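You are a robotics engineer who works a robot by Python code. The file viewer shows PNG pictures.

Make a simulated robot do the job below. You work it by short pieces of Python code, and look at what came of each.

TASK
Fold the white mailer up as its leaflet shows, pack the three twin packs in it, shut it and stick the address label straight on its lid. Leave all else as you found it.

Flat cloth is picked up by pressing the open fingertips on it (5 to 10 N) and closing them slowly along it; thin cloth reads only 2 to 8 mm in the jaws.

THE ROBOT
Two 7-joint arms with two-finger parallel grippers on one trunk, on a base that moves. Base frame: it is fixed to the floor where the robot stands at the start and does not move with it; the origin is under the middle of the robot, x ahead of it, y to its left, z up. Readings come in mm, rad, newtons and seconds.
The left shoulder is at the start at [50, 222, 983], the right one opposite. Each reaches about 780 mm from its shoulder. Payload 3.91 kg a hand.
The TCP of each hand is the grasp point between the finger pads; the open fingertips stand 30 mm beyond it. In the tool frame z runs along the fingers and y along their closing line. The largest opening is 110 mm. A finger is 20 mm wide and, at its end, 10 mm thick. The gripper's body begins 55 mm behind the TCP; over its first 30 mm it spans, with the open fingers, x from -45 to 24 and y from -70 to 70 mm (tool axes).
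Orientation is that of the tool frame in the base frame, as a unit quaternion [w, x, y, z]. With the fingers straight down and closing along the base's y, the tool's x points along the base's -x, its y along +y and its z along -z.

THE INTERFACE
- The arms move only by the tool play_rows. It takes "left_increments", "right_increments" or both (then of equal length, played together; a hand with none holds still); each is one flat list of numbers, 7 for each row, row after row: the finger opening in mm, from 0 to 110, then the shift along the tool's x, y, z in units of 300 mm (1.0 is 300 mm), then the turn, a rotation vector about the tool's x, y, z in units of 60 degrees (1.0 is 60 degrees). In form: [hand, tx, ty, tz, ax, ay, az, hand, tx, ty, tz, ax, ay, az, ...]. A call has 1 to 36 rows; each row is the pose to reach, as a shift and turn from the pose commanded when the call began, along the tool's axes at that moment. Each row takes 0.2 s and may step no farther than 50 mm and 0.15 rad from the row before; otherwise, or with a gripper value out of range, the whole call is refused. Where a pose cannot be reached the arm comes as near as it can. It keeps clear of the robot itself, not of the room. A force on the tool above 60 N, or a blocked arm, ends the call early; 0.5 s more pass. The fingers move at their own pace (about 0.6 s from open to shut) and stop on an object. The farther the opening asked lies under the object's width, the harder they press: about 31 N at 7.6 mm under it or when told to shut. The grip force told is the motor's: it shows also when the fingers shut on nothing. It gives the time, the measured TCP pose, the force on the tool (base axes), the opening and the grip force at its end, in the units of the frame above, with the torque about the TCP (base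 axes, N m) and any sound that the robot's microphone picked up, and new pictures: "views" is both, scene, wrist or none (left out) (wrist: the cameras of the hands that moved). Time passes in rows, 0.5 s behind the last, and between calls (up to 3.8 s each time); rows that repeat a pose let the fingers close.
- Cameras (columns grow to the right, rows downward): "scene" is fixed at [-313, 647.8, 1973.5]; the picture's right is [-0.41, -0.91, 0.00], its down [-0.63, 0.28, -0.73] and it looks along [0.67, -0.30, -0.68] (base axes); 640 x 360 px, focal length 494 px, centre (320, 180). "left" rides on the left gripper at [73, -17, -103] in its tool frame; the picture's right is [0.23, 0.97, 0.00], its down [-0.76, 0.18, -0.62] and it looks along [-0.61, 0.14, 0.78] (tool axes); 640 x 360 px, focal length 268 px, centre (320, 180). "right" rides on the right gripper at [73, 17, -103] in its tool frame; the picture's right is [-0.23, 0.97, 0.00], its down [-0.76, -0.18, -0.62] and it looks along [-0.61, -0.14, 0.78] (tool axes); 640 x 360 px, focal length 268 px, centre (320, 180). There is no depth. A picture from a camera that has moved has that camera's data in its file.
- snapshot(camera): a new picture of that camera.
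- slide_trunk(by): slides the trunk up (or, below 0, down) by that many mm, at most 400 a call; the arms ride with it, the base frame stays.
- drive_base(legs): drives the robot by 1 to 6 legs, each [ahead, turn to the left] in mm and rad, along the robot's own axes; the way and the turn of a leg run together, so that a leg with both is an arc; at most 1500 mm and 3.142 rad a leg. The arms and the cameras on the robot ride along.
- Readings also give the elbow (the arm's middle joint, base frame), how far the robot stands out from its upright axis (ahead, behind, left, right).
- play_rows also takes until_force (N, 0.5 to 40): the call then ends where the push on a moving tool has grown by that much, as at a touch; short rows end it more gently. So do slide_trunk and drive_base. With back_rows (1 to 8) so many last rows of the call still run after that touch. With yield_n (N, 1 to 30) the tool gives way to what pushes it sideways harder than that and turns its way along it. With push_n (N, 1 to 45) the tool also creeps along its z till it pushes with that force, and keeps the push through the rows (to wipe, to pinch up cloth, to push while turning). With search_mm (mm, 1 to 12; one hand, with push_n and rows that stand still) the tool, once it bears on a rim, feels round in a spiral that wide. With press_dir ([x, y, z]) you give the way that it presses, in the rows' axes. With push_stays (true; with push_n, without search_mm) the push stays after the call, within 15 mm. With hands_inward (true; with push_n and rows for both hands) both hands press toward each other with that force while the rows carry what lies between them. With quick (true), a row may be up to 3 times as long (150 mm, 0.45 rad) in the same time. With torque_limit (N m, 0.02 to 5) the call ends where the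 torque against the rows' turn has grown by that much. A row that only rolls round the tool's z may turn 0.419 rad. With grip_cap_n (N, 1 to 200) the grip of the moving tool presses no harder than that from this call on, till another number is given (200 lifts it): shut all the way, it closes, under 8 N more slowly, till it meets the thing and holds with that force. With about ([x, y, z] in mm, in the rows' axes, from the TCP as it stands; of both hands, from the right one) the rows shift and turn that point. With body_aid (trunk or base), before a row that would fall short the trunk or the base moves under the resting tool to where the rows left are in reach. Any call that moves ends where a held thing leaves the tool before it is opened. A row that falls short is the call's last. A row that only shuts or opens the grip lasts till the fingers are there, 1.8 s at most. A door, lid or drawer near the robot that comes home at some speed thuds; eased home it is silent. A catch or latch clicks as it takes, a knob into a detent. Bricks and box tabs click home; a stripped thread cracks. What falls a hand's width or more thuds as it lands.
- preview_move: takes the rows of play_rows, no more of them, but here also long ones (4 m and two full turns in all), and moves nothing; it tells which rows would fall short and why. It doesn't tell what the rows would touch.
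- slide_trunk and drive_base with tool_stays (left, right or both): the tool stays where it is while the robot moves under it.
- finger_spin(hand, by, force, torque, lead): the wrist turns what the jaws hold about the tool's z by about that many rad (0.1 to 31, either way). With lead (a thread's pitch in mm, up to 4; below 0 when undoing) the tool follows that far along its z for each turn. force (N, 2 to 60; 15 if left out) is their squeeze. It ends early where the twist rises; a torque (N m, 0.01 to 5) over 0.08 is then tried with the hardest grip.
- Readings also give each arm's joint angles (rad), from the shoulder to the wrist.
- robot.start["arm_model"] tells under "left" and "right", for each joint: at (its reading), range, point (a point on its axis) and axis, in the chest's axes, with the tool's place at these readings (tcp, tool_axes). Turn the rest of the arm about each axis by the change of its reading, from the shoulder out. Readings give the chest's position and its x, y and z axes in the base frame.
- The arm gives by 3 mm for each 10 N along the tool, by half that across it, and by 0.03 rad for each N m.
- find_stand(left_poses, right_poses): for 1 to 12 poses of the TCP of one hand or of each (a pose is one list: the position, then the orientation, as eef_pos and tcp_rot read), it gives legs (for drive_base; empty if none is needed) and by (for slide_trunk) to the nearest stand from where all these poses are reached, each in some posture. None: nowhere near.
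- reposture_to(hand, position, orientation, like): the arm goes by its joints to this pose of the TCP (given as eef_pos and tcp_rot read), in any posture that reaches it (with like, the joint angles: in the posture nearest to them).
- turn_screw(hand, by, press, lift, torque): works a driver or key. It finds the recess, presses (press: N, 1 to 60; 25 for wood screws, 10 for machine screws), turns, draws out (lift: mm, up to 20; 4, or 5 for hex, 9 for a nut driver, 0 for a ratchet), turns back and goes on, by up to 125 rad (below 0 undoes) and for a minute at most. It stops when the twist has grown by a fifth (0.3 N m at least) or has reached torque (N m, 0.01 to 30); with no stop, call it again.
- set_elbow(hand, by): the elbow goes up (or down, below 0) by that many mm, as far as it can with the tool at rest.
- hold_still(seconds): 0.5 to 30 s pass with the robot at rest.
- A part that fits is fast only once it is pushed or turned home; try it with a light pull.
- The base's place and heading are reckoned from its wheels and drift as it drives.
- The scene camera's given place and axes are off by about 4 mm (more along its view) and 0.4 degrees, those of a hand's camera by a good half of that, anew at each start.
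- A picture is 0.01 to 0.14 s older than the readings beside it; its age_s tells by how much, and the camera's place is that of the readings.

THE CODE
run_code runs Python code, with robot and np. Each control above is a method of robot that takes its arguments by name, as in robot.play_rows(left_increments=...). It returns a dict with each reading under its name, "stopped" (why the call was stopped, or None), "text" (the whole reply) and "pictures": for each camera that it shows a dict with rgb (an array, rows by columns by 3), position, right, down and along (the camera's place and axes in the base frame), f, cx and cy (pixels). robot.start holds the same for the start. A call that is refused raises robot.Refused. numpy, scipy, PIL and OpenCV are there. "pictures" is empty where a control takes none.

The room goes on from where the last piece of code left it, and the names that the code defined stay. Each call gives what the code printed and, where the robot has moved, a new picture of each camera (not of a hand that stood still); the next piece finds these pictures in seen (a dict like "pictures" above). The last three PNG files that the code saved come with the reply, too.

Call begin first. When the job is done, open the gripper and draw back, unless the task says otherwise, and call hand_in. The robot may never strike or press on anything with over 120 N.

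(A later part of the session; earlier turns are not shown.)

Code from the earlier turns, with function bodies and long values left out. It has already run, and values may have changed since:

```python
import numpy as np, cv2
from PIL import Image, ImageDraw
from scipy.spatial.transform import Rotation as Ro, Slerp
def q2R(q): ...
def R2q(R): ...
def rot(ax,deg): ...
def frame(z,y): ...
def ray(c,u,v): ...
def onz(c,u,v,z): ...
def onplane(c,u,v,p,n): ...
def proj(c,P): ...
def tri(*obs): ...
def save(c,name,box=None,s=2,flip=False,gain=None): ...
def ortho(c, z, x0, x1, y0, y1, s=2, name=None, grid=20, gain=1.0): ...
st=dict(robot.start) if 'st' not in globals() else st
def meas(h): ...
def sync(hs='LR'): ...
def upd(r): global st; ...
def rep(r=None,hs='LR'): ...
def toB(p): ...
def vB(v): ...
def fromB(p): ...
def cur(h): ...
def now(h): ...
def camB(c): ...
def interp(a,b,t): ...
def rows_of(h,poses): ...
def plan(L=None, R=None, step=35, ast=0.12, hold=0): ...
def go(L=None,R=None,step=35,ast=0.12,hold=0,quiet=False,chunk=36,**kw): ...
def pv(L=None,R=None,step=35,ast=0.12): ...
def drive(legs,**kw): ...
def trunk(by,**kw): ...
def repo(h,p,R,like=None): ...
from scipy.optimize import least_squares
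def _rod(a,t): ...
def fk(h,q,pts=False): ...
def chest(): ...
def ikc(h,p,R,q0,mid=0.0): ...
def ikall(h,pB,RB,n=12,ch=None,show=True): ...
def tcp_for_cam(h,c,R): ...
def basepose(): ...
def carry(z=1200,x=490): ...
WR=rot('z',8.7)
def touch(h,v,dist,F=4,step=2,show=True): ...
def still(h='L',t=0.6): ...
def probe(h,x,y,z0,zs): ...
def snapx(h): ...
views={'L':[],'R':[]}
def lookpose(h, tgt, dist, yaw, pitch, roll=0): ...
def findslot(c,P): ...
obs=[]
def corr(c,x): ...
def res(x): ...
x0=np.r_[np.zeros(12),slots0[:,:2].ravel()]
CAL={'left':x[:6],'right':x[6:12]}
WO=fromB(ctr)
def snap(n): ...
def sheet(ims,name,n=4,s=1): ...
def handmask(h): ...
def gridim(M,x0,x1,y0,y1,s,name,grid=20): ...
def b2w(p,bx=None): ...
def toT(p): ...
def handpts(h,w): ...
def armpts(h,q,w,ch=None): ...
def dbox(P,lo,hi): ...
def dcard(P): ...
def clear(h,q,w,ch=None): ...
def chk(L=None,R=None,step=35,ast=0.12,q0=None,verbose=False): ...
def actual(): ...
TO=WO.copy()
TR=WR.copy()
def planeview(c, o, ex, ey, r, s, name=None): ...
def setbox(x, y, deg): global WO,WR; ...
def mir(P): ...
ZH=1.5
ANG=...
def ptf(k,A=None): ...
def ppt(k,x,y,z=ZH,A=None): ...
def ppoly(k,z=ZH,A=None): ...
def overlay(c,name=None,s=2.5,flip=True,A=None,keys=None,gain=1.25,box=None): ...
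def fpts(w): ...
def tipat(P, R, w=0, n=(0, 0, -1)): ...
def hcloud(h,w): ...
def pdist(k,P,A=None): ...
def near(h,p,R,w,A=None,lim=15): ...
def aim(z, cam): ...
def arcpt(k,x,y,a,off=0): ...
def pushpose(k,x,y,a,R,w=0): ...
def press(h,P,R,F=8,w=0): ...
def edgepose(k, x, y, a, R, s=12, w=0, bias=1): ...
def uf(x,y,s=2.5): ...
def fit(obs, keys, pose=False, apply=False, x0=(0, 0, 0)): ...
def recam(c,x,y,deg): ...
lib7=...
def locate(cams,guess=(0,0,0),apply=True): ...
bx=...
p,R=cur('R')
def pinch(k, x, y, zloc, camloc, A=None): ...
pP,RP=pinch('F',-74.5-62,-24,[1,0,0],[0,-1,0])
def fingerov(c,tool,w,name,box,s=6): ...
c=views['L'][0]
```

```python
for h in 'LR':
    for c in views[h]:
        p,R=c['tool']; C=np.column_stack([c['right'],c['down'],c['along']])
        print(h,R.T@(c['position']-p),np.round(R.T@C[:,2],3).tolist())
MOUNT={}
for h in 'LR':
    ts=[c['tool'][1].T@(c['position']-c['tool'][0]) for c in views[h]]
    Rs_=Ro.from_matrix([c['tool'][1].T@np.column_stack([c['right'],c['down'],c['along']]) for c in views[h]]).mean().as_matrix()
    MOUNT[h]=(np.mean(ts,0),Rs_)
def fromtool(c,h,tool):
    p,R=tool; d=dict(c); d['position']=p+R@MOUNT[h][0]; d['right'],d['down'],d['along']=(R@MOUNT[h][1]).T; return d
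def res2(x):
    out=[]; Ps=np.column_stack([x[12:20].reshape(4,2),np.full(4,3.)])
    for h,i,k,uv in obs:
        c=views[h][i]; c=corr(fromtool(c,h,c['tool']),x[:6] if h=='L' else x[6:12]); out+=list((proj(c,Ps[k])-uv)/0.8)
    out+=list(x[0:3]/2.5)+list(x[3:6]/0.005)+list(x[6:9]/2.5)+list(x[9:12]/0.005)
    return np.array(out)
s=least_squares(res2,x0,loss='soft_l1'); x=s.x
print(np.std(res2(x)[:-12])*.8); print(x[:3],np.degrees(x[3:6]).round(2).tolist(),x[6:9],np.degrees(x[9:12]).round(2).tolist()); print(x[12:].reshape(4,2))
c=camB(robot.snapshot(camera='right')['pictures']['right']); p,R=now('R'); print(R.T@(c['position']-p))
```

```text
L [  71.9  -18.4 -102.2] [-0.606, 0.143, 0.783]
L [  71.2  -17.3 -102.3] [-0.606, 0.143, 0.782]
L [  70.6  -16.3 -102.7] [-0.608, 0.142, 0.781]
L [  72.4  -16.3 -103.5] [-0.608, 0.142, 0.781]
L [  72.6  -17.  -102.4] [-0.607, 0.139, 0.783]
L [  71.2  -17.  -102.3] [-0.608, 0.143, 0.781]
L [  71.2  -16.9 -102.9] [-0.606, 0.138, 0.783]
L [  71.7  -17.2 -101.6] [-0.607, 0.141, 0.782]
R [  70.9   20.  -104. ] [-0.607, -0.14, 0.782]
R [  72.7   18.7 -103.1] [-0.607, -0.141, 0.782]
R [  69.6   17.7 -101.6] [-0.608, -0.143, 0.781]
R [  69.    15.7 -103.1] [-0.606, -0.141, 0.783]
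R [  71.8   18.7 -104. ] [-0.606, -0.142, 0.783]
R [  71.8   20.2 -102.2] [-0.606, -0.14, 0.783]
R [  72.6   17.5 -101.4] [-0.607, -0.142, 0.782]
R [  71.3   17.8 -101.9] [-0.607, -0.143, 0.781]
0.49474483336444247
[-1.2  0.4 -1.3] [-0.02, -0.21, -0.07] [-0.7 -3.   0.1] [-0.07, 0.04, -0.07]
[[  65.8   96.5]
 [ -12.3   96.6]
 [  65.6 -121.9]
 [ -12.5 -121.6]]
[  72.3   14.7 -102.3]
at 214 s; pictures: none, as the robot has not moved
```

```python
FO={'R':[((1,1),(422.5,102)),((-1,1),(422.5,134)),((1,-1),(218,144.5)),((-1,-1),(232.5,171))],
    'L':[((1,-1),(221.7,97)),((-1,-1),(221.7,129)),((1,1),(423.2,140.2)),((-1,1),(409.2,166.7))]}
def res3(x):
    out=list(res2(x[:20]))
    for h in 'LR':
        c=corr(fromtool(views[h][0],h,(np.zeros(3),np.eye(3))),x[:6] if h=='L' else x[6:12])
        for (a,b),uv in FO[h]: out+=list((proj(c,[a*x[20],b*x[21],30])-np.array(uv))/0.4)
    return np.array(out+[(x[20]-10)/0.5,(x[21]-55.5)/0.7])
s=least_squares(res3,np.r_[x0,10,55.5],loss='soft_l1'); x=s.x
print(np.std(res2(x[:20])[:-12])*.8,(s.fun[-18:-2]*.4).round(1),x[20:]); print(x[12:20].reshape(4,2))
M2={}
for h in 'LR':
    c=corr(fromtool(views[h][0],h,(np.zeros(3),np.eye(3))),x[:6] if h=='L' else x[6:12])
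    M2[h]=(c['position'],np.column_stack([c['right'],c['down'],c['along']])); print(h,M2[h][0])
MOUNT=M2; sl=x[12:20].reshape(4,2); ctr2=np.array([*sl.mean(0),0])
def snap(n):
    r=robot.snapshot(camera=n); c=camB(r['pictures'][n])
    if n=='scene': return c
    h=n[0].upper(); t=now(h); k=cur(h)
    if np.linalg.norm(st[n+'_contact_force'])<1.8 and np.linalg.norm(t[0]-k[0])<4: t=interp(t,k,0.4)
    return fromtool(c,h,t)
stack=[]
for h in 'LR':
  for c in views[h]:
    c=fromtool(c,h,(c['tool'][0]-ctr2,c['tool'][1]))
    im=ortho(c,3,-170,390,-300,300,s=3,grid=0).astype(float)
    cm=dict(c); cm['rgb']=np.dstack([handmask(h)*255]*3); mk=ortho(cm,3,-170,390,-300,300,s=3,grid=0)[...,0]>250
    im[~mk]=np.nan; stack.append(im.astype(np.float32))
M=np.nan_to_num(np.nanmedian(np.array(stack),0)); G=M.mean(2)
from scipy.signal import find_peaks
from scipy.ndimage import gaussian_filter1d as gf
def prof(axis,a,b):
    if axis=='x': v=G[:,int((300-b)*3):int((300-a)*3)].mean(1); co=390-(np.arange(len(v))+.5)/3
    else: v=G[int((390-b)*3):int((390-a)*3)].mean(0); co=300-(np.arange(len(v))+.5)/3
    v=gf(v,2); d=np.abs(np.gradient(v))
    print(axis,a,b,'dark',co[find_peaks(-v,prominence=3)[0]],'edges',co[find_peaks(d,height=2.5)[0]])
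prof('x',40,80); prof('x',-80,-40); prof('x',130,150); prof('x',210,230); prof('y',-15,15); prof('y',30,50); prof('y',95,130); prof('y',-130,-95); prof('y',225,260); prof('y',310,340)
```

```text
0.4980320015256484 [ 0.  -0.2 -0.   0.1  0.1  0.2 -0.1 -0.1  0.1 -0.3 -0.2  0.1  0.2  0.3 -0.1 -0. ] [ 9.4 56. ]
[[  65.7   96.4]
 [ -12.2   96.4]
 [  65.7 -121.9]
 [ -12.4 -121.7]]
L [  72.   -18.3 -103.6]
R [  73.2   17.4 -100.6]
x 40 80 dark [ 293.5  151.2   72.2    8.5  -74.2 -154.2] edges [ 370.2 -152.2 -167.8]
x -80 -40 dark [ 296.5  151.8   74.2  -73.8 -154.2] edges [-152.5 -168.8]
x 130 150 dark [ 361.8  317.2  287.5  160.8  133.8   76.2  -76.2 -149.8] edges [ 276.5  148.2   77.5   74.5  -75.2  -77.2 -147.8 -168.2]
x 210 230 dark [ 322.2  228.8  165.5  136.8   73.5  -72.8 -118.8 -158.5] edges [ 70.8 -70.5]
y -15 15 dark [ 278.8  252.2  199.8  193.5  157.5  134.5  115.5   94.5   64.2   56.5  -19.8  -73.5 -115.5 -132.5 -193.5 -199.8 -279.5] edges [ 276.2 -276.8]
y 30 50 dark [ 282.2  267.2  229.5  200.2  164.5  115.8  108.8   94.8   33.8   10.8   -4.5  -88.5 -109.2 -116.2 -192.8 -200.2 -282.2] edges [ 279.5  277.5  110.8  107.2 -107.2 -110.8 -278.5]
y 95 130 dark [ 265.5  168.8  161.2  137.8  112.2   95.2   87.2   79.5   72.2   64.2   56.8   18.5 -111.5 -185.5 -244.5 -283.8] edges [ 182.2 -182.5]
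y -130 -95 dark [ 184.8  152.2  111.5   51.2    2.5  -94.5 -112.8 -184.8] edges [ 182.5 -182.5]
y 225 260 dark [ 200.5  150.8  103.2  -17.8 -104.2 -176.2 -235.2] edges [ 173.5 -173.8]
y 310 340 dark [ 104.8  -68.5 -103.8 -243.8] edges [ 100.2 -100.2]
at 214 s; pictures: none, as the robot has not moved
```

```python
XF,XB,XL,XT,XE=-74.,73.5,151.5,295.,368.
YS,Y1,Y2,YI,YE,YW=115.7,193.3,200.,276.5,112.,103.7
ear=[(77,YE),(77,179),(81,182.3),(133.5,182.3),(146.5,158.5),(149.5,YE)]
wing=[(154.5,YW),(156.5,117),(168.5,139.5),(193,160.5),(216,173.6),(265,173.6),(289,YW)]
PAN={'base':(None,None,None,[(XF,-YS),(XF,YS),(XB,YS),(XB,-YS)]),
 'F':('base',(XF,0),(0,1),[(XF,-YE),(XF,YE),(-152,YE),(-152,-YE)]),
 'B':('base',(XB,0),(0,-1),[(XB,-YE),(XB,YE),(XL,YE),(XL,-YE)]),
 'lid':('B',(XL,0),(0,-1),[(XL,-YW),(XL,YW),(XT,YW),(XT,-YW)]),
 'T':('lid',(XT,0),(0,-1),[(XT,-99),(XT,99),(351,99),(363,92),(XE,79),(XE,-79),(363,-92),(351,-99)])}
for n,s in (('l',1),('r',-1)):
    m=(lambda P:P) if s>0 else mir
    PAN['eB'+n]=('B',(0,YE*s),(s,0),m(ear)); PAN['eF'+n]=('F',(0,YE*s),(s,0),m([(-x,y) for x,y in ear]))
    PAN['W'+n]=('lid',(0,YW*s),(s,0),m(wing))
    PAN['S'+n]=('base',(0,YS*s),(s,0),m([(-75.2,YS),(-75.2,Y1),(75.2,Y1),(75.2,YS)]))
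    PAN['M'+n]=('S'+n,(0,Y1*s),(s,0),m([(-71,Y1),(-71,Y2),(71,Y2),(71,Y1)]))
    PAN['I'+n]=('M'+n,(0,Y2*s),(s,0),m([(-71,Y2),(-68.5,YI),(68.5,YI),(71,Y2)]))
SL=np.array([[39,109],[-39,109],[39,-109],[-39,-109.]])
locate([snap('left')])
pP,RP=cur('R'); print(pP)
go(L=([-20,300,260],None,0),quiet=True)
def pitched(p,R,deg,lift):
    Q=rot('y',-deg); c=np.array([XF,0,1.5]); return Q@(p-c)+c+[0,0,lift],Q@R
go(R=(*pitched(pP,RP,8,25),0),step=6,ast=0.03,hold=3)
def setframeT(x,y,deg):
    global WO,WR
    WO=TO+TR@np.array([x,y,0.]); WR=TR@rot('z',deg)
setframeT(-40,60,25)
w=(*pitched(pP,RP,15,55),0)
chk(R=w); pv(R=w)
```

```text
box [-0.52, -3.3, -0.01] n 2 res 0.7
box in table frame [-38.9  27.6   0. ] -6.64
[-100.3  -20.5   57.8]
 R p=[-107.3  -21.    77. ] d=[ 0.6 -0.5 -1.6] e=0.005 F=[ 0.1  0.3 -2. ] w=2.8 g=17.9
5 rows {'Rmg': (0.31, 4), 'RtableF': (53.0, 0)}
  q R [1.39, 0.41, -2.07, 2.2, 0.33, -1.26, 0.16]
5 rows: every row is in reach
at 216 s; pictures: scene, right, left
```

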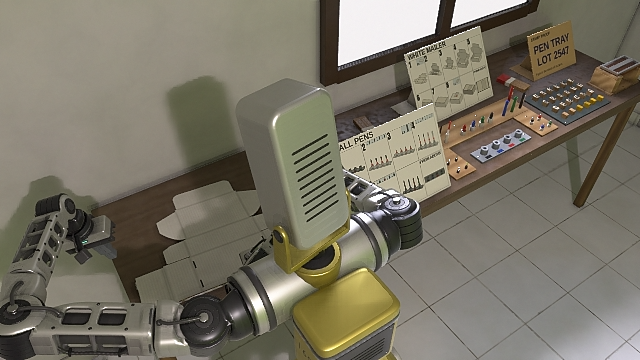

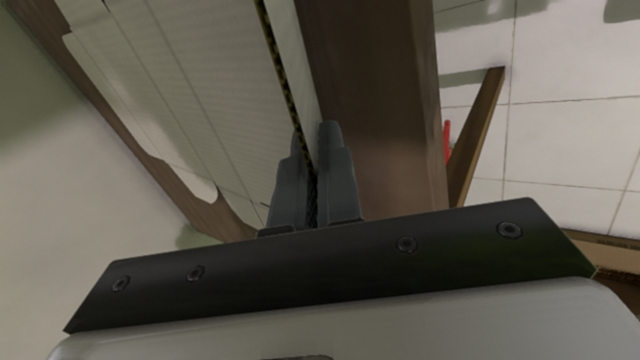

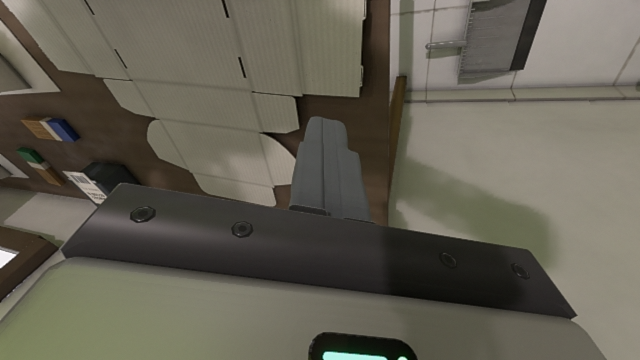

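```python
go(R=w,step=6,ast=0.04,hold=3)
def dirn(az,el):  # finger direction from where the wrist lies: azimuth (deg from +X, ccw), elevation
    a,e=np.radians([az,el]); return -np.array([np.cos(a)*np.cos(e),np.sin(a)*np.cos(e),np.sin(e)])
RU=aim(dirn(90,25),[0,0,1]); pU=tipat([135,80,2],RU); print(pU)
for p in (pU,pU+[0,130,0]): ikall('L',p,RU,n=12)
RU2=aim(dirn(90,25),[0,0,-1]); print('cam down'); ikall('L',pU+[0,0,50],RU2,n=12)
print(st['left_joint angles'])
overlay(snap('left'),'a.png',s=2);
```

```text
R p=[-113.   -19.3  101.7] d=[ 0.7  0.9 -1.7] e=0.001 F=[-0.5  0.3 -1.2] w=2.8 g=18.5
[135.  107.2  23.7]
   L [0.47, 0.54, -0.5, 1.01, 1.91, -1.01, 1.53] margin 0.94 j2 elbow [-110.9  402.1  192.8]
   L [0.4, 0.31, -0.03, 1.01, -1.68, 1.25, -1.58] margin 0.71 j2 elbow [-137.1  354.9  164.2]
   L [0.54, 0.62, -0.72, 1.01, -1.02, 0.91, -1.67] margin 0.97 j4 elbow [-96.4 415.3 210.5]
   L [0.45, 0.51, -0.42, 1.01, -1.31, 1.04, -1.6] margin 0.91 j2 elbow [-115.5  396.3  187.3]
   L [0.33, 0.72, -0.32, 0.97, 2.03, -1.22, 1.37] margin 0.79 j6 elbow [-129.7  462.2  206.9]
   L [0.3, 0.49, 0.15, 0.97, -1.58, 1.45, -1.71] margin 0.55 j6 elbow [-145.3  415.   173.1]
   L [0.37, 0.78, -0.49, 0.97, -0.96, 1.15, -1.81] margin 0.85 j6 elbow [-121.6  472.2  220.4]
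cam down
   L [0.57, 0.74, -0.78, 1.21, 2.13, -0.85, -1.5] margin 0.73 j5 elbow [-89.2 443.4 232.6]
   L [1.37, 0.78, -2.25, 1.21, -2.64, -0.69, -2.34] margin 0.22 j5 elbow [-13.6 415.5 360.7]
   L [1.32, -0.22, 2.15, 1.21, -0.71, -1.72, -2.45] margin 0.18 j2 elbow [-58.  163.3 334.6]
   L [0.54, 0.72, -0.7, 1.21, -1.08, 0.89, 1.66] margin 1.12 j2 elbow [-94.3 439.6 224.8]
   L [0.4, 0.5, -0.26, 1.21, 1.66, -1.12, -1.39] margin 0.88 j6 elbow [-124.8  402.   182.2]
   L [0.75, 0.83, -1.13, 1.21, -0.69, 0.74, 1.49] margin 1.17 j4 elbow [-67.9 451.6 265.5]
[1.904, 1.127, -1.939, 1.606, 1.96, -1.319, 0.026]
at 220 s; pictures: scene, right, a.png
```

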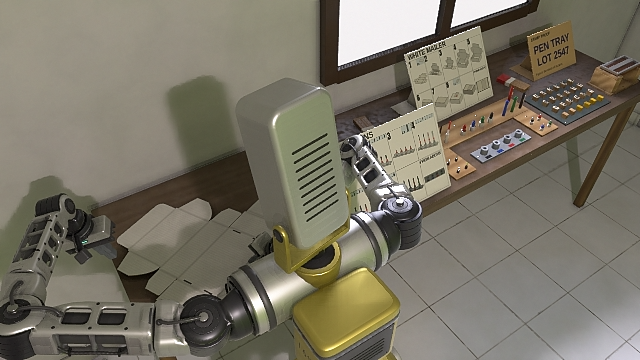

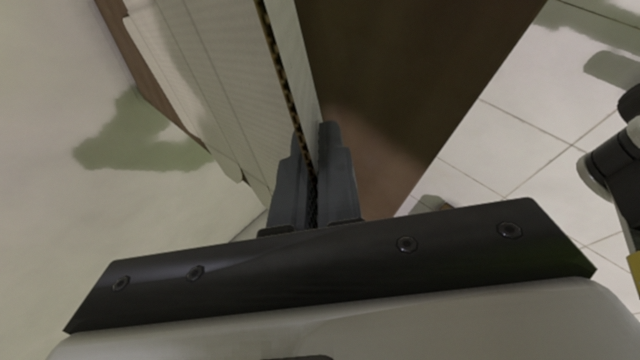

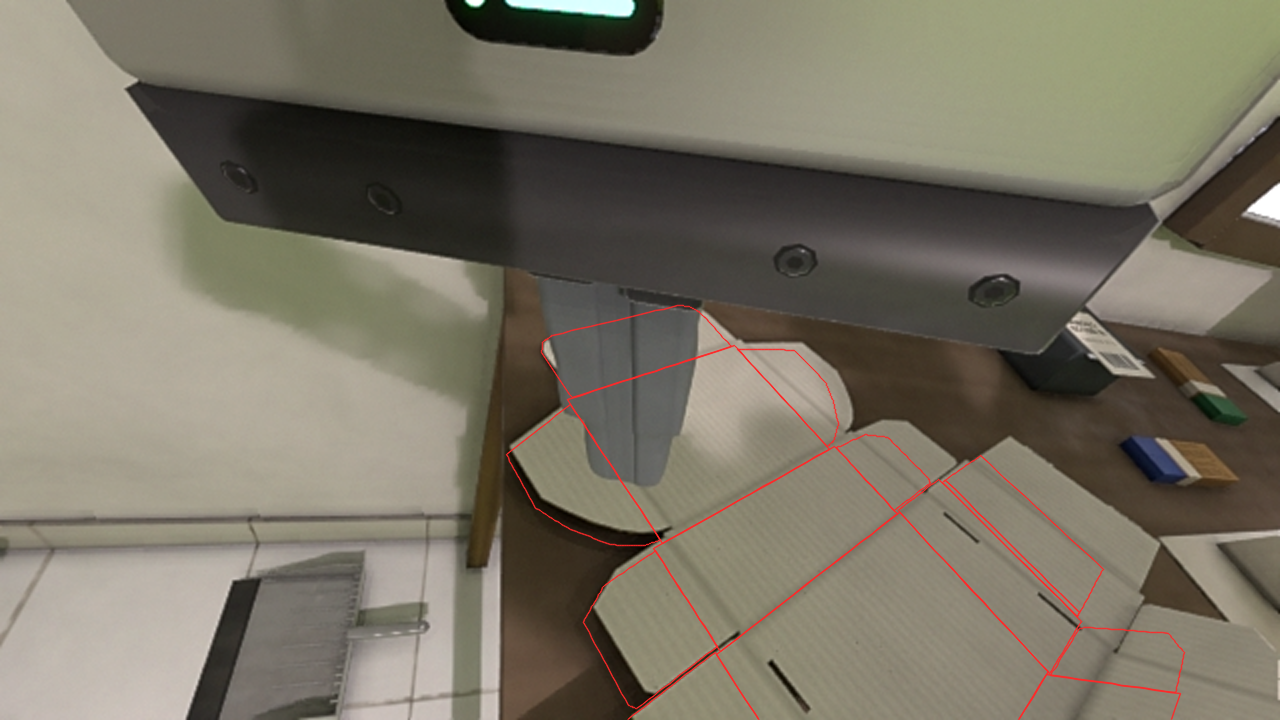

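```python
wp=[(pU+[0,150,130],RU,0),(pU+[0,135,2],RU,0)]
chk(L=wp); r=pv(L=wp)
if 'every row' in r['text']:
    go(L=wp,hold=1); actual()
    c=snap('left'); overlay(c,'a.png',s=2.5,flip=False)
```

```text
25 rows {'Lmg': (0.05, 21), 'LtableF': (4.0, 24), 'Ltable': (42.0, 24)}
  q L [0.64, 0.96, -1.17, 0.98, 2.76, -1.0, 1.11]
25 rows: every row is in reach
 L p=[135.6 245.   22.4] d=[ 0.5  2.  -2.3] e=0.002 F=[0.6 0.1 0.1] w=0.2 g=22.4
L {'tableF': 2, 'table': 44} [0.529, 0.909, -0.922, 0.942, 2.564, -1.068, 1.185] elbow [-333.2  458.1  253.8]
R {'tableF': 75} [1.431, 0.384, -2.121, 2.194, 0.335, -1.239, 0.216] elbow [-166.2 -308.6  367.4]
at 226 s; pictures: scene, left, a.png
```

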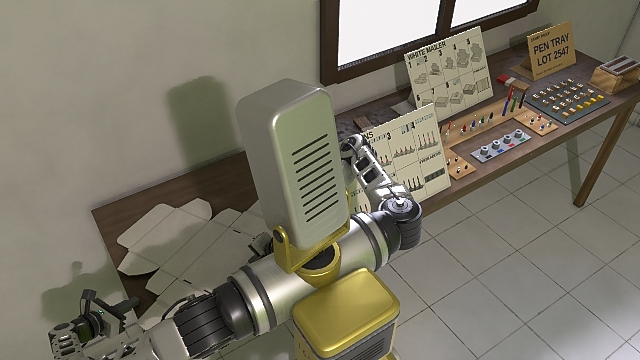

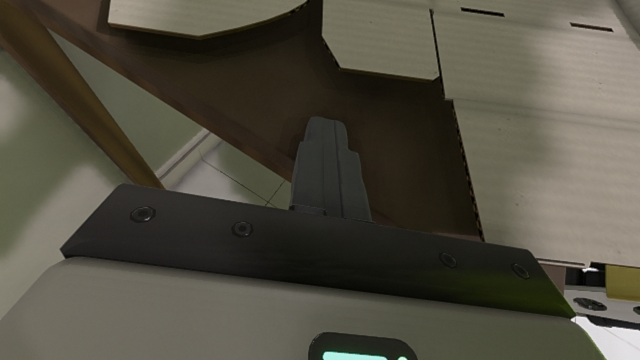

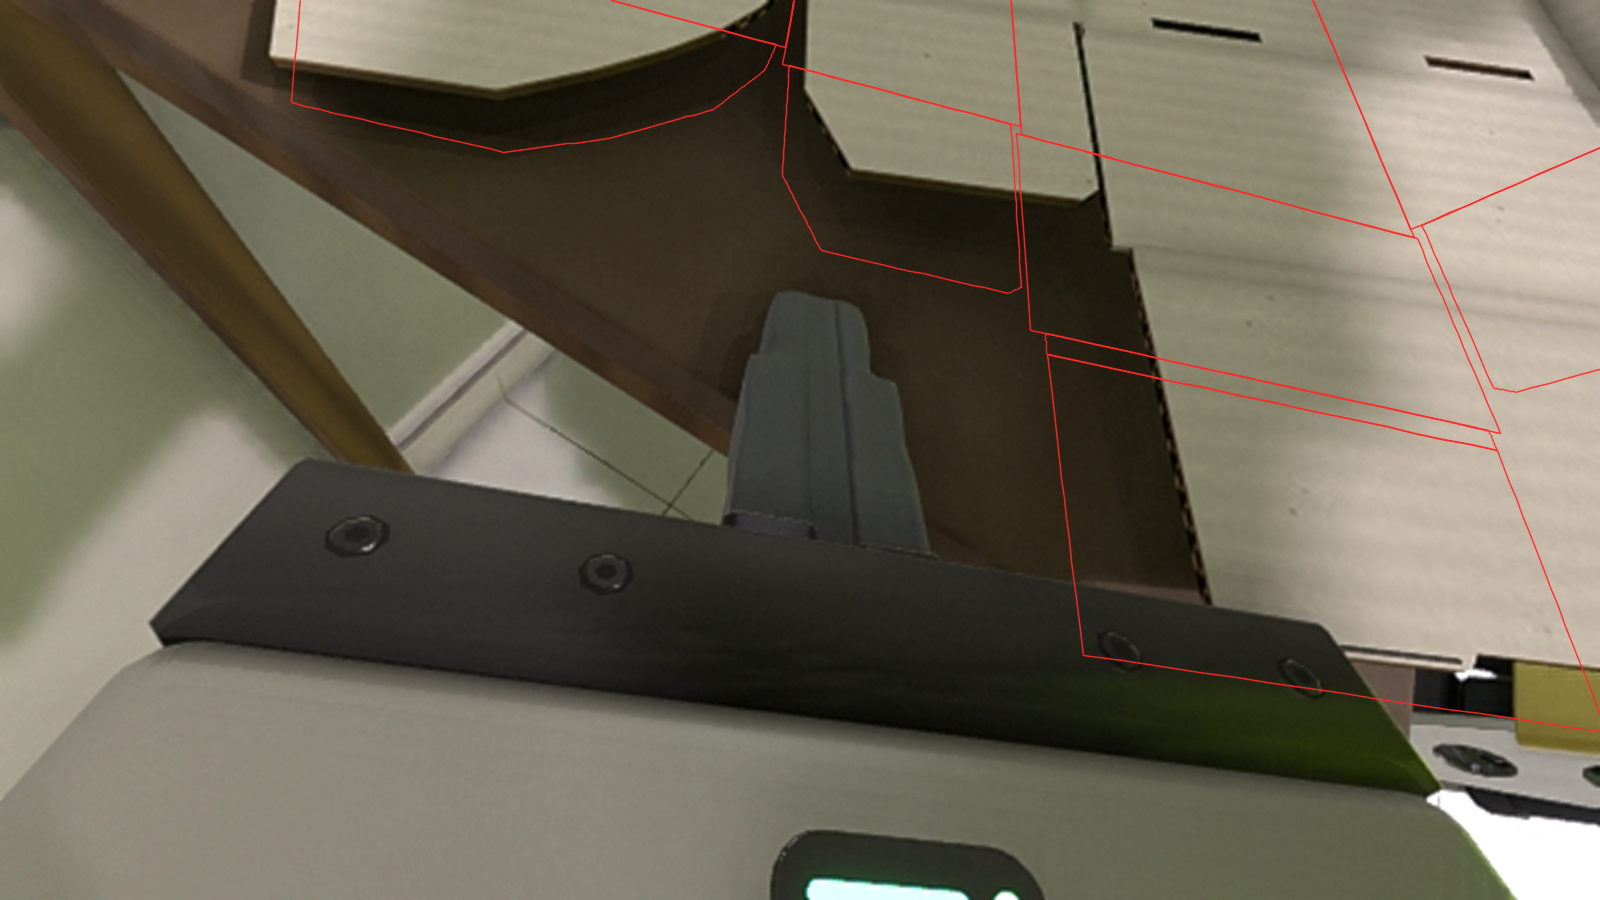

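```python
print(onplane(c,850/2.5,170/2.5,[0,182,0],[0,1,0]),onplane(c,1080/2.5,200/2.5,[0,182,0],[0,1,0]),onplane(c,500/2.5,92/2.5,[0,173.6,0],[0,1,0]))
go(R=(*pitched(pP,RP,22,62),0),step=6,ast=0.04,hold=2)
RU=aim(dirn(86,24),[0,0,1])
go(L=(tipat([143,215,3],RU),RU,0),hold=1)
c=snap('left')
overlay(c,'a.png',s=2,flip=False)
```

```text
[133.1 182.   27.9] [ 80.6 182.   34.9] [213.6 173.6  18.9]
 R p=[-118.9  -19.7  105.1] d=[ 0.4  0.6 -0.5] e=0.005 F=[-0.1 -0.4 -1.7] w=2.8 g=18.3
 L p=[146.  242.5  23.3] d=[ 0.8  0.1 -0.7] e=0.002 F=[-0.5 -0.5  0.7] w=0.2 g=22.6
at 228 s; pictures: scene, right, left, a.png
```

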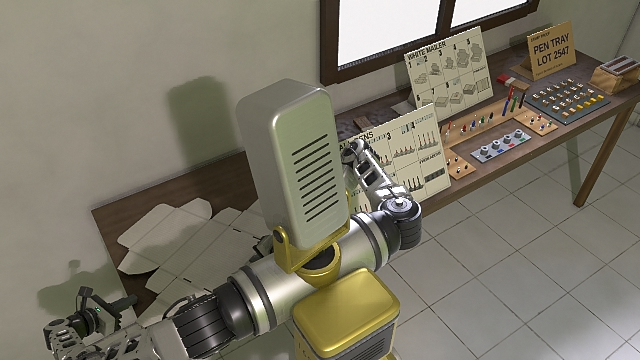

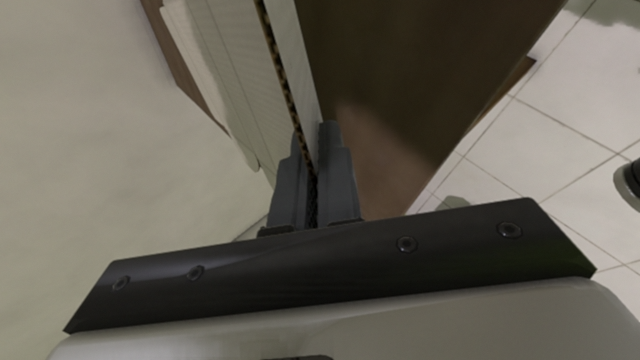

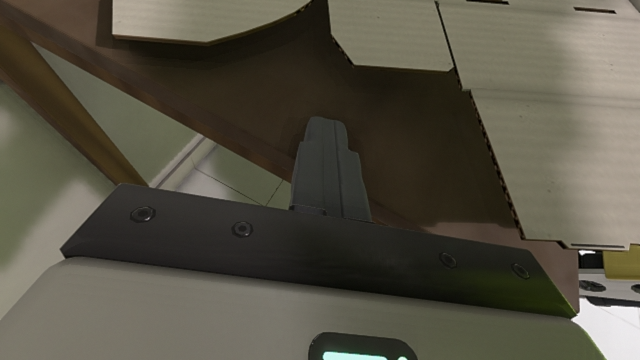

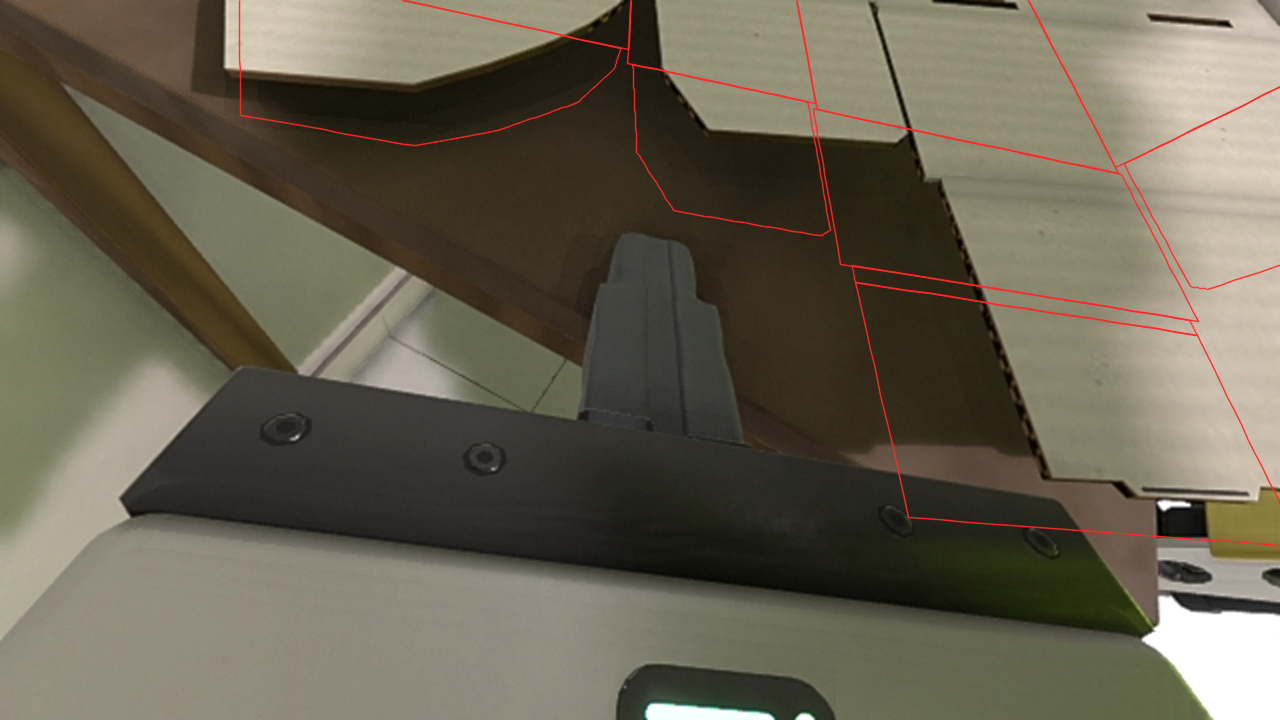

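```python
chk(L=(tipat([136,106,3],RU),RU,0))
go(L=(tipat([136,106,3],RU),RU,0),step=7,hold=2)
c1=snap('left')
go(R=[(*pitched(pP,RP,8,25),0),(*pitched(pP,RP,5,2),0)],step=6,ast=0.04,hold=2); rep(None,'L')
c=snap('left')
sheet([c1,c],'b.png',1,2)
```

```text
4 rows {'Lmg': (0.43, 0), 'LtableF': (3.0, 2), 'Ltable': (6.0, 3)}
  q L [0.61, 0.67, -0.85, 0.9, 2.31, -1.02, 1.33]
 L p=[136.7 133.8  25.4] d=[-0.8  0.3  0.7] e=0.001 F=[ 0.2  0.5 -0.2] w=0.2 g=22.5
 R p=[-105.1  -20.1   56.5] d=[-0.   0.5 -0.8] e=0.009 F=[-1.1 -0.4  2.2] w=4.0 g=19.2
 L p=[136.9 134.2  25.3] d=[-0.7  0.7  0.6] e=0.005 F=[-0.2  1.2 -2.1] w=0.2 g=22.4
at 234 s; pictures: scene, right, left, b.png
```

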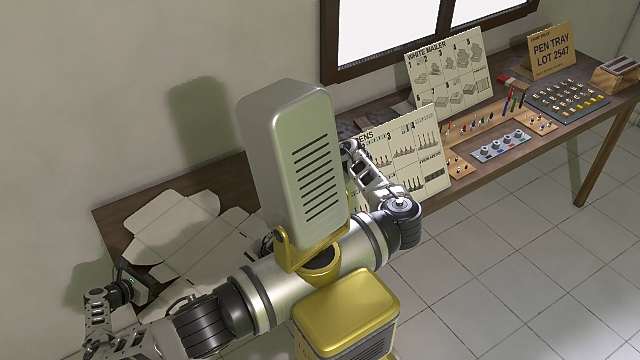

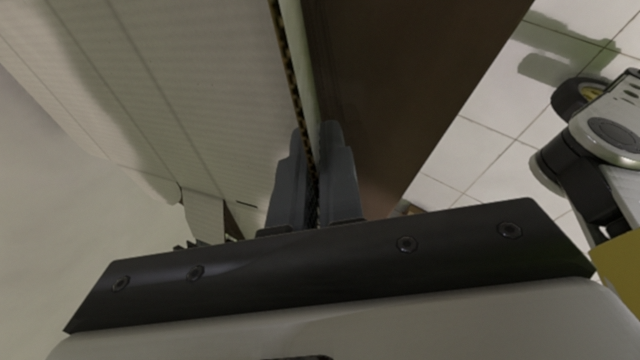

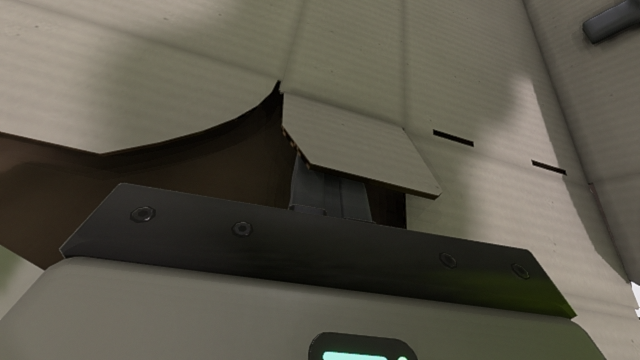

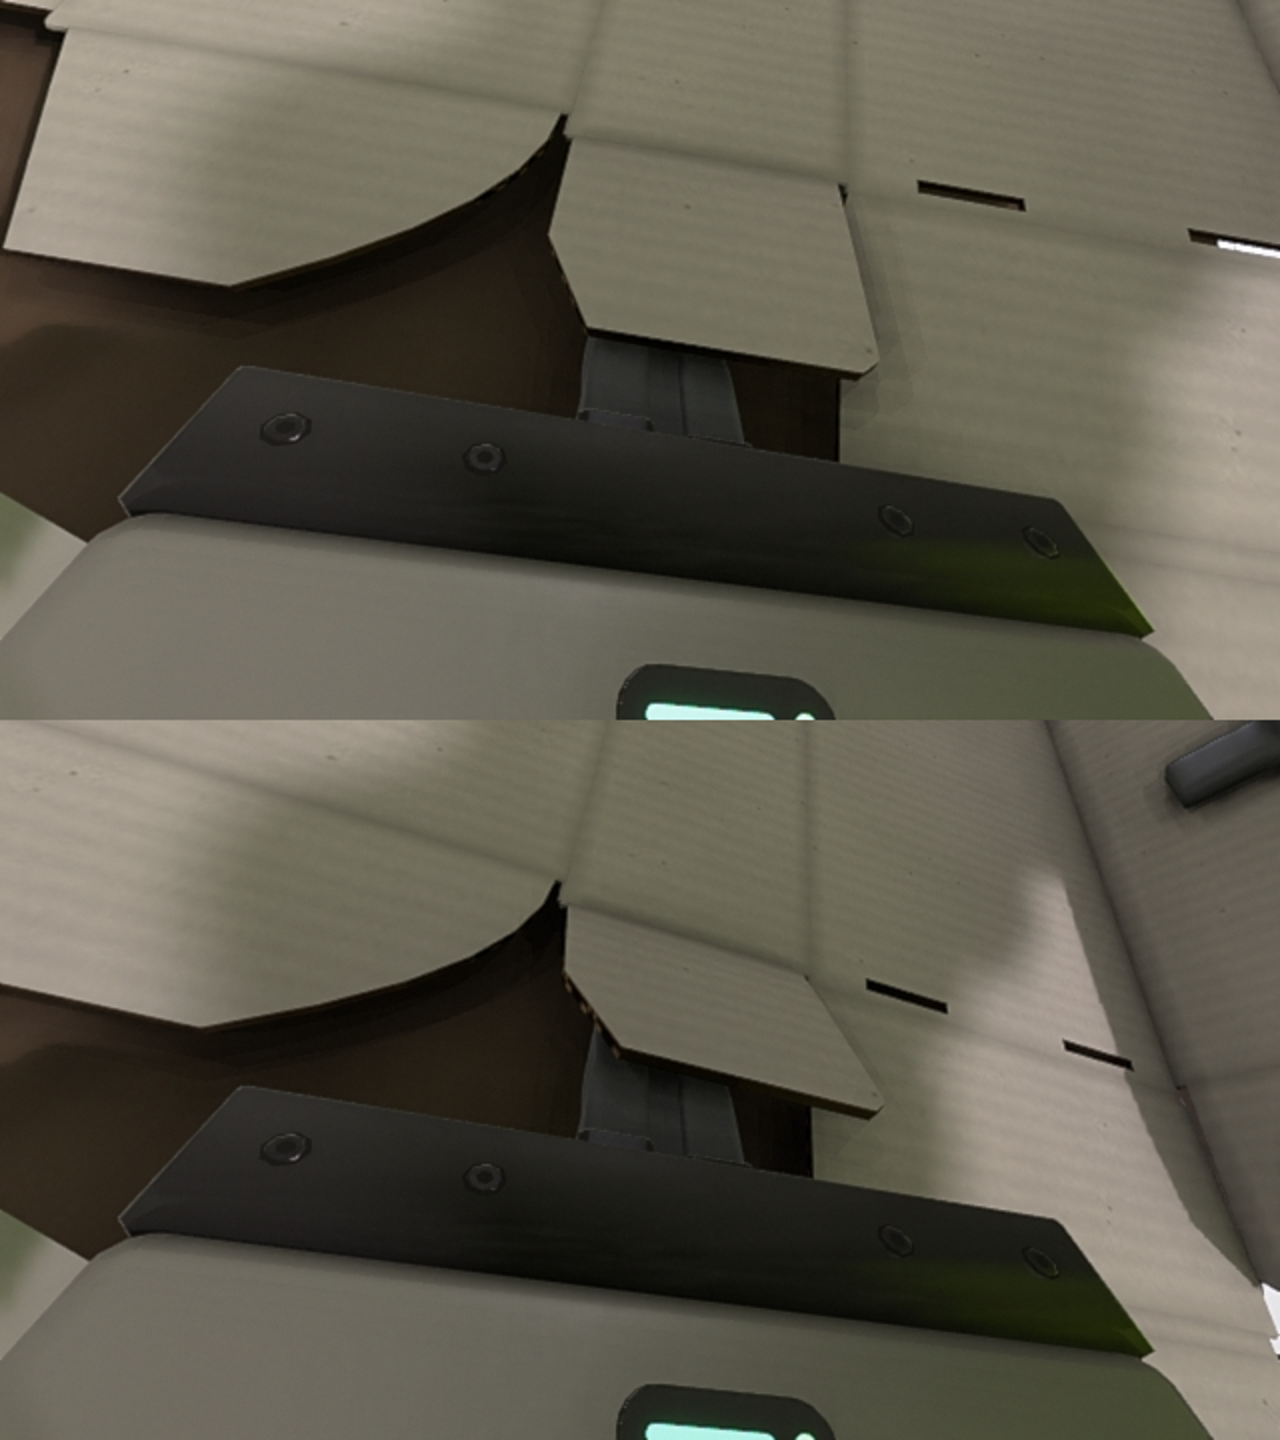

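```python
RH=aim(dirn(180,55),[-1,0,-0.7]); pH=tipat([-6,35,3],RH,100)
print(pH,near('R',pH,RH,100,{**ANG,'B':127},25))
p,R=cur('R')
wp=[(p-R[:,2]*75,R,30),(pH-RH[:,2]*60+[0,0,75],RH,100),(pH+[0,0,40],RH,100)]
for w_ in wp: print(near('R',*w_,None,20))
chk(R=wp); r=pv(R=wp)
```

```text
[-23.2  35.   33.3] {'base:f': 0, 'F:BODY': 17, 'lid:BODY': 4, 'T:BODY': 2, 'Sl:f': 19}
{}
{}
{}
20 rows {'Rmg': (0.24, 2), 'RtableF': (43.0, 19)}
  q R [0.99, 0.19, -1.6, 1.72, 0.42, -1.28, 1.22]
20 rows: every row is in reach
at 234 s; pictures: scene
```

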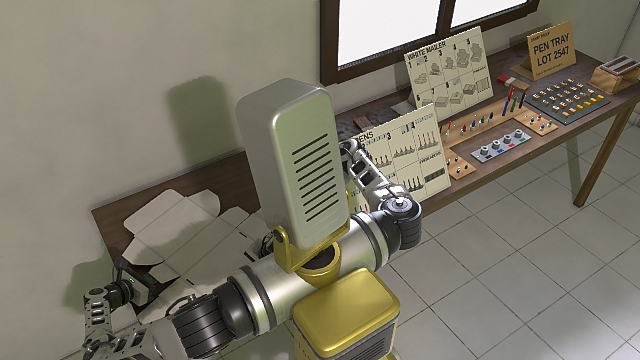

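```python
go(R=(None,None,30),hold=3)
go(R=wp,step=25,hold=1); rep(None,'L')
ANG['B']=15
cl=snap('left'); cr=snap('right')
overlay(cl,'a.png',s=2,flip=False); overlay(cr,'b.png',s=2);
```

```text
R p=[-105.2  -20.8   57.1] d=[-0.1 -0.2 -0.1] e=0.004 F=[-0.1 -0.9  0.9] w=30.1 g=0.1
 R p=[-23.8  33.3  73.9] d=[-0.4 -1.2  0.4] e=0.003 F=[-0.2 -1.  -0.2] w=99.8 g=0.1
 L p=[136.7 133.7  25.4] d=[-0.9  0.2  0.7] e=0.003 F=[ 0.6 -0.5 -0.3] w=0.2 g=22.2
at 241 s; pictures: scene, right, a.png, b.png
```

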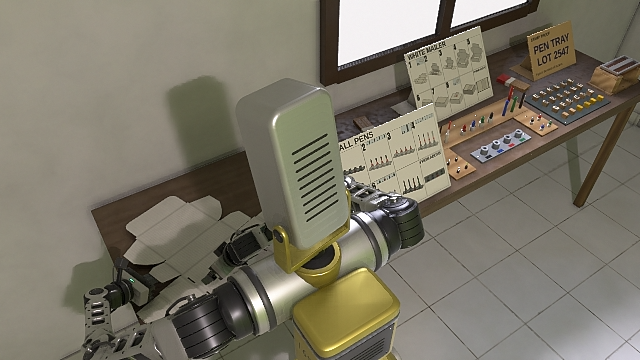

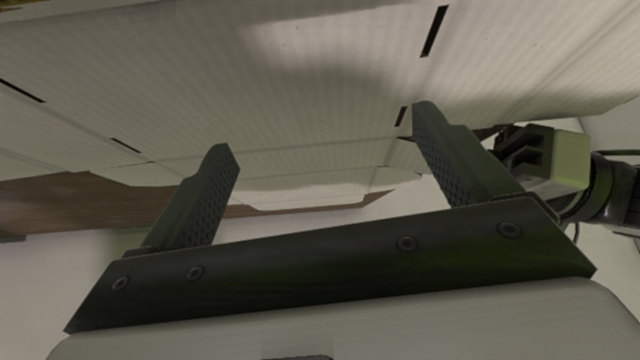

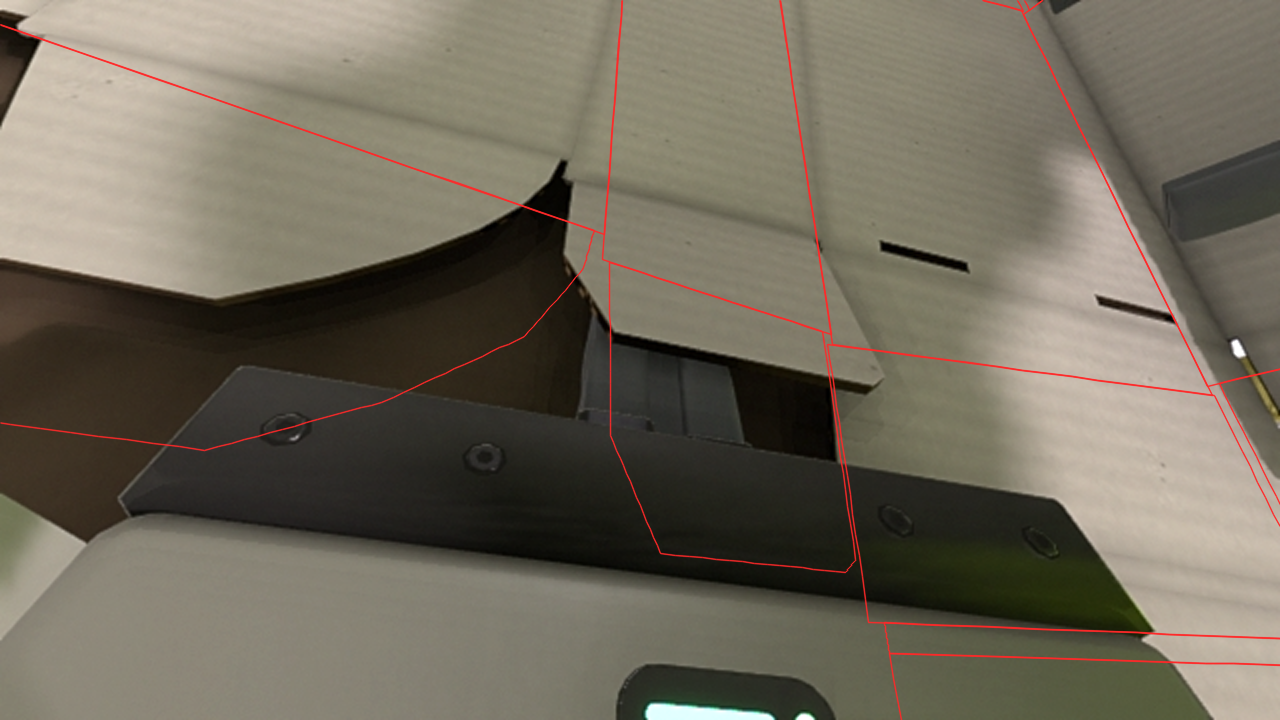

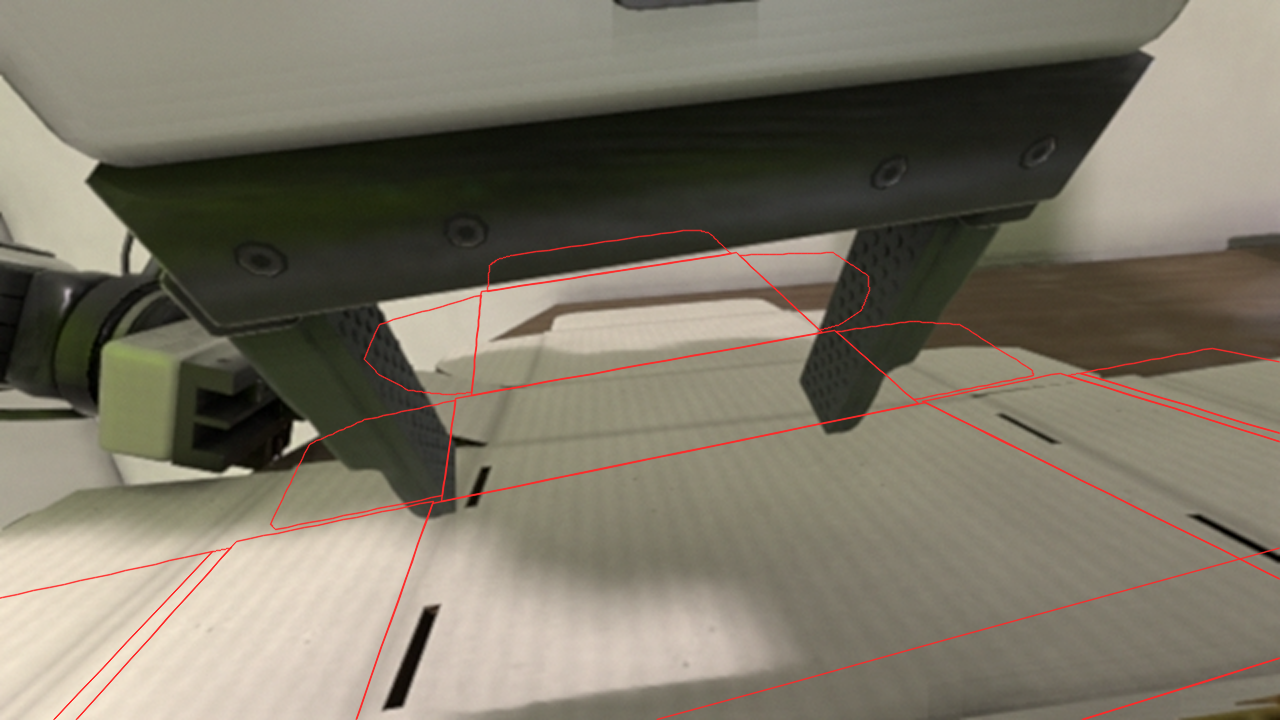

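```python
go(R=(tipat([-6,18,22],RH,100),RH,100),step=8)
go(R=(tipat([-6,18,8],RH,100),RH,100),step=4,hold=1)
p=tipat([-6,18,3],RH,100)
for d in (1,3,5):
    go(R=(p-[0,0,d],RH,100),step=2,hold=3,filt=False)
rep(None,'L')
cl=snap('left'); cr=snap('right')
ortho(cl,3,-100,160,-20,200,s=4,name='a.png',grid=10); ortho(cr,3,-100,160,-160,160,s=3,name='b.png',grid=10);
```

```text
R p=[-23.8  19.   51.7] d=[-0.4  0.7 -0.4] e=0.003 F=[ 0.8  0.1 -0.3] w=99.8 g=0.0
 R p=[-23.4  16.7  39. ] d=[-0.2 -1.3  0.7] e=0.006 F=[0.2 0.1 2.1] w=99.7 g=0.1
 R p=[-21.8  16.5  35.2] d=[ 1.4 -1.5  2.9] e=0.003 F=[-1.  -2.4  4.8] w=99.7 g=0.1
 R p=[-23.   16.1  32.8] d=[ 0.2 -1.9  2.5] e=0.004 F=[-0.4 -1.7  5.5] w=99.7 g=0.6
 R p=[-23.   16.1  32.8] d=[ 0.2 -1.9  4.5] e=0.004 F=[-1.7 -1.6  8. ] w=99.7 g=0.3
 L p=[136.5 134.2  25.4] d=[-1.   0.7  0.7] e=0.003 F=[-0.1  1.8 -0.5] w=0.2 g=23.0
at 246 s; pictures: scene, right, a.png, b.png
```

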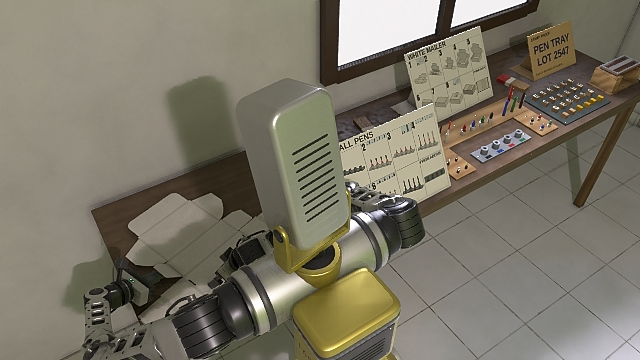

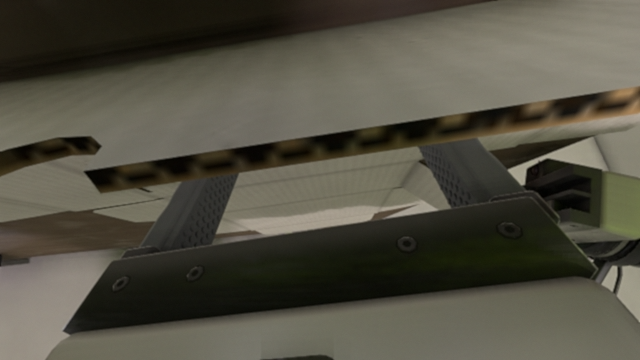

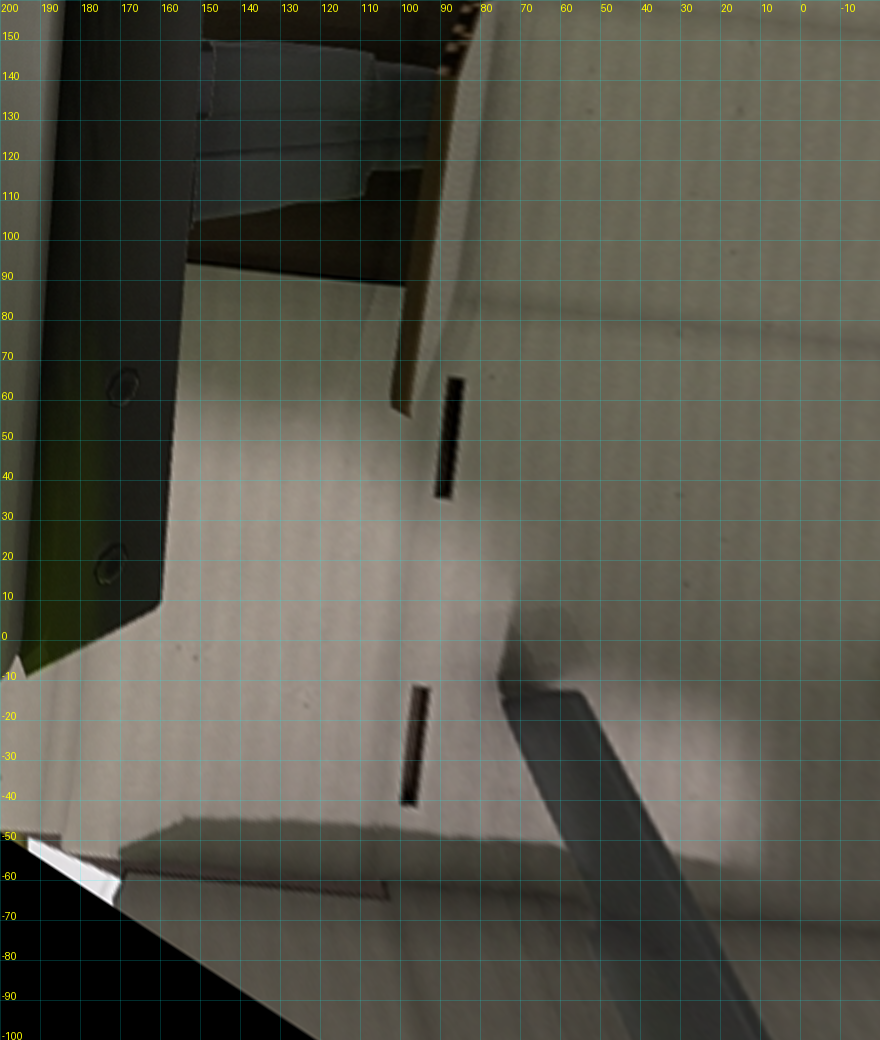

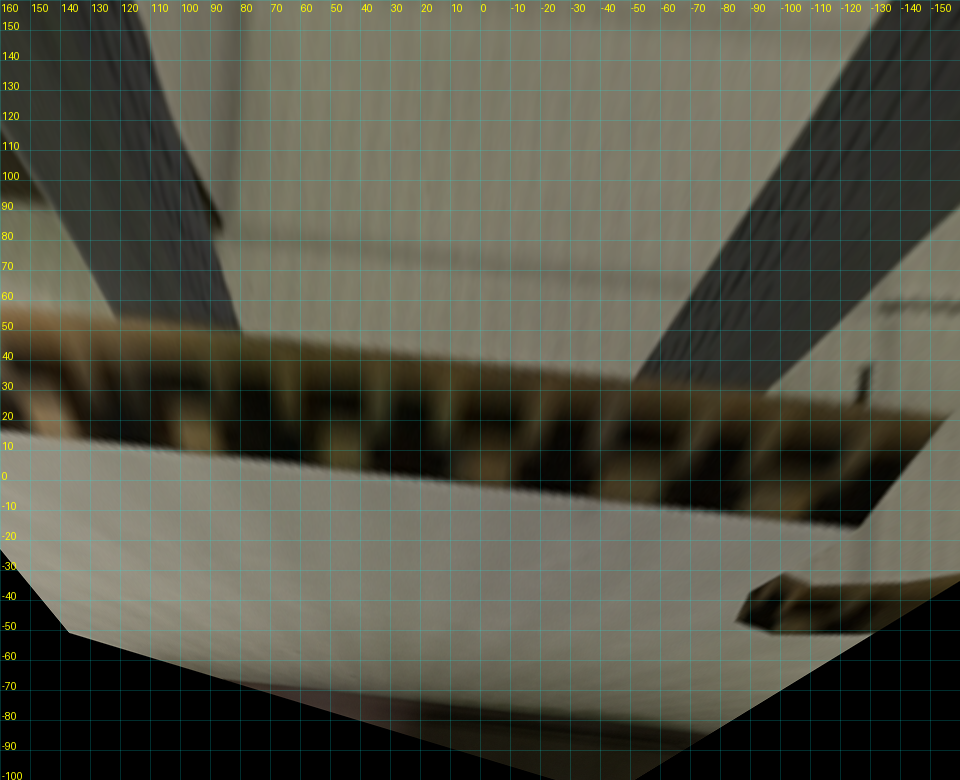

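```python
bx=locate([cl],guess=(0,-16,-6.3),apply=False)
p,R=cur('L'); go(L=(p+[8,60,5],R,0),step=10,hold=1)
cl=snap('left'); bx=locate([cl],guess=bx)
ANG['B']=0; ANG['eBl']=25
cl=snap('left')
overlay(cl,'a.png',s=2.5,flip=False);
```

```text
box [-0.23, -16.47, -6.35] n 2 res 0.3
 L p=[146.6 192.   30.2] d=[ 0.7 -1.   0.4] e=0.001 F=[-0.2 -0.3  1. ] w=0.2 g=22.3
few [[ 39. 109.]] [[52.2 89.2]]
at 248 s; pictures: scene, left, a.png
```

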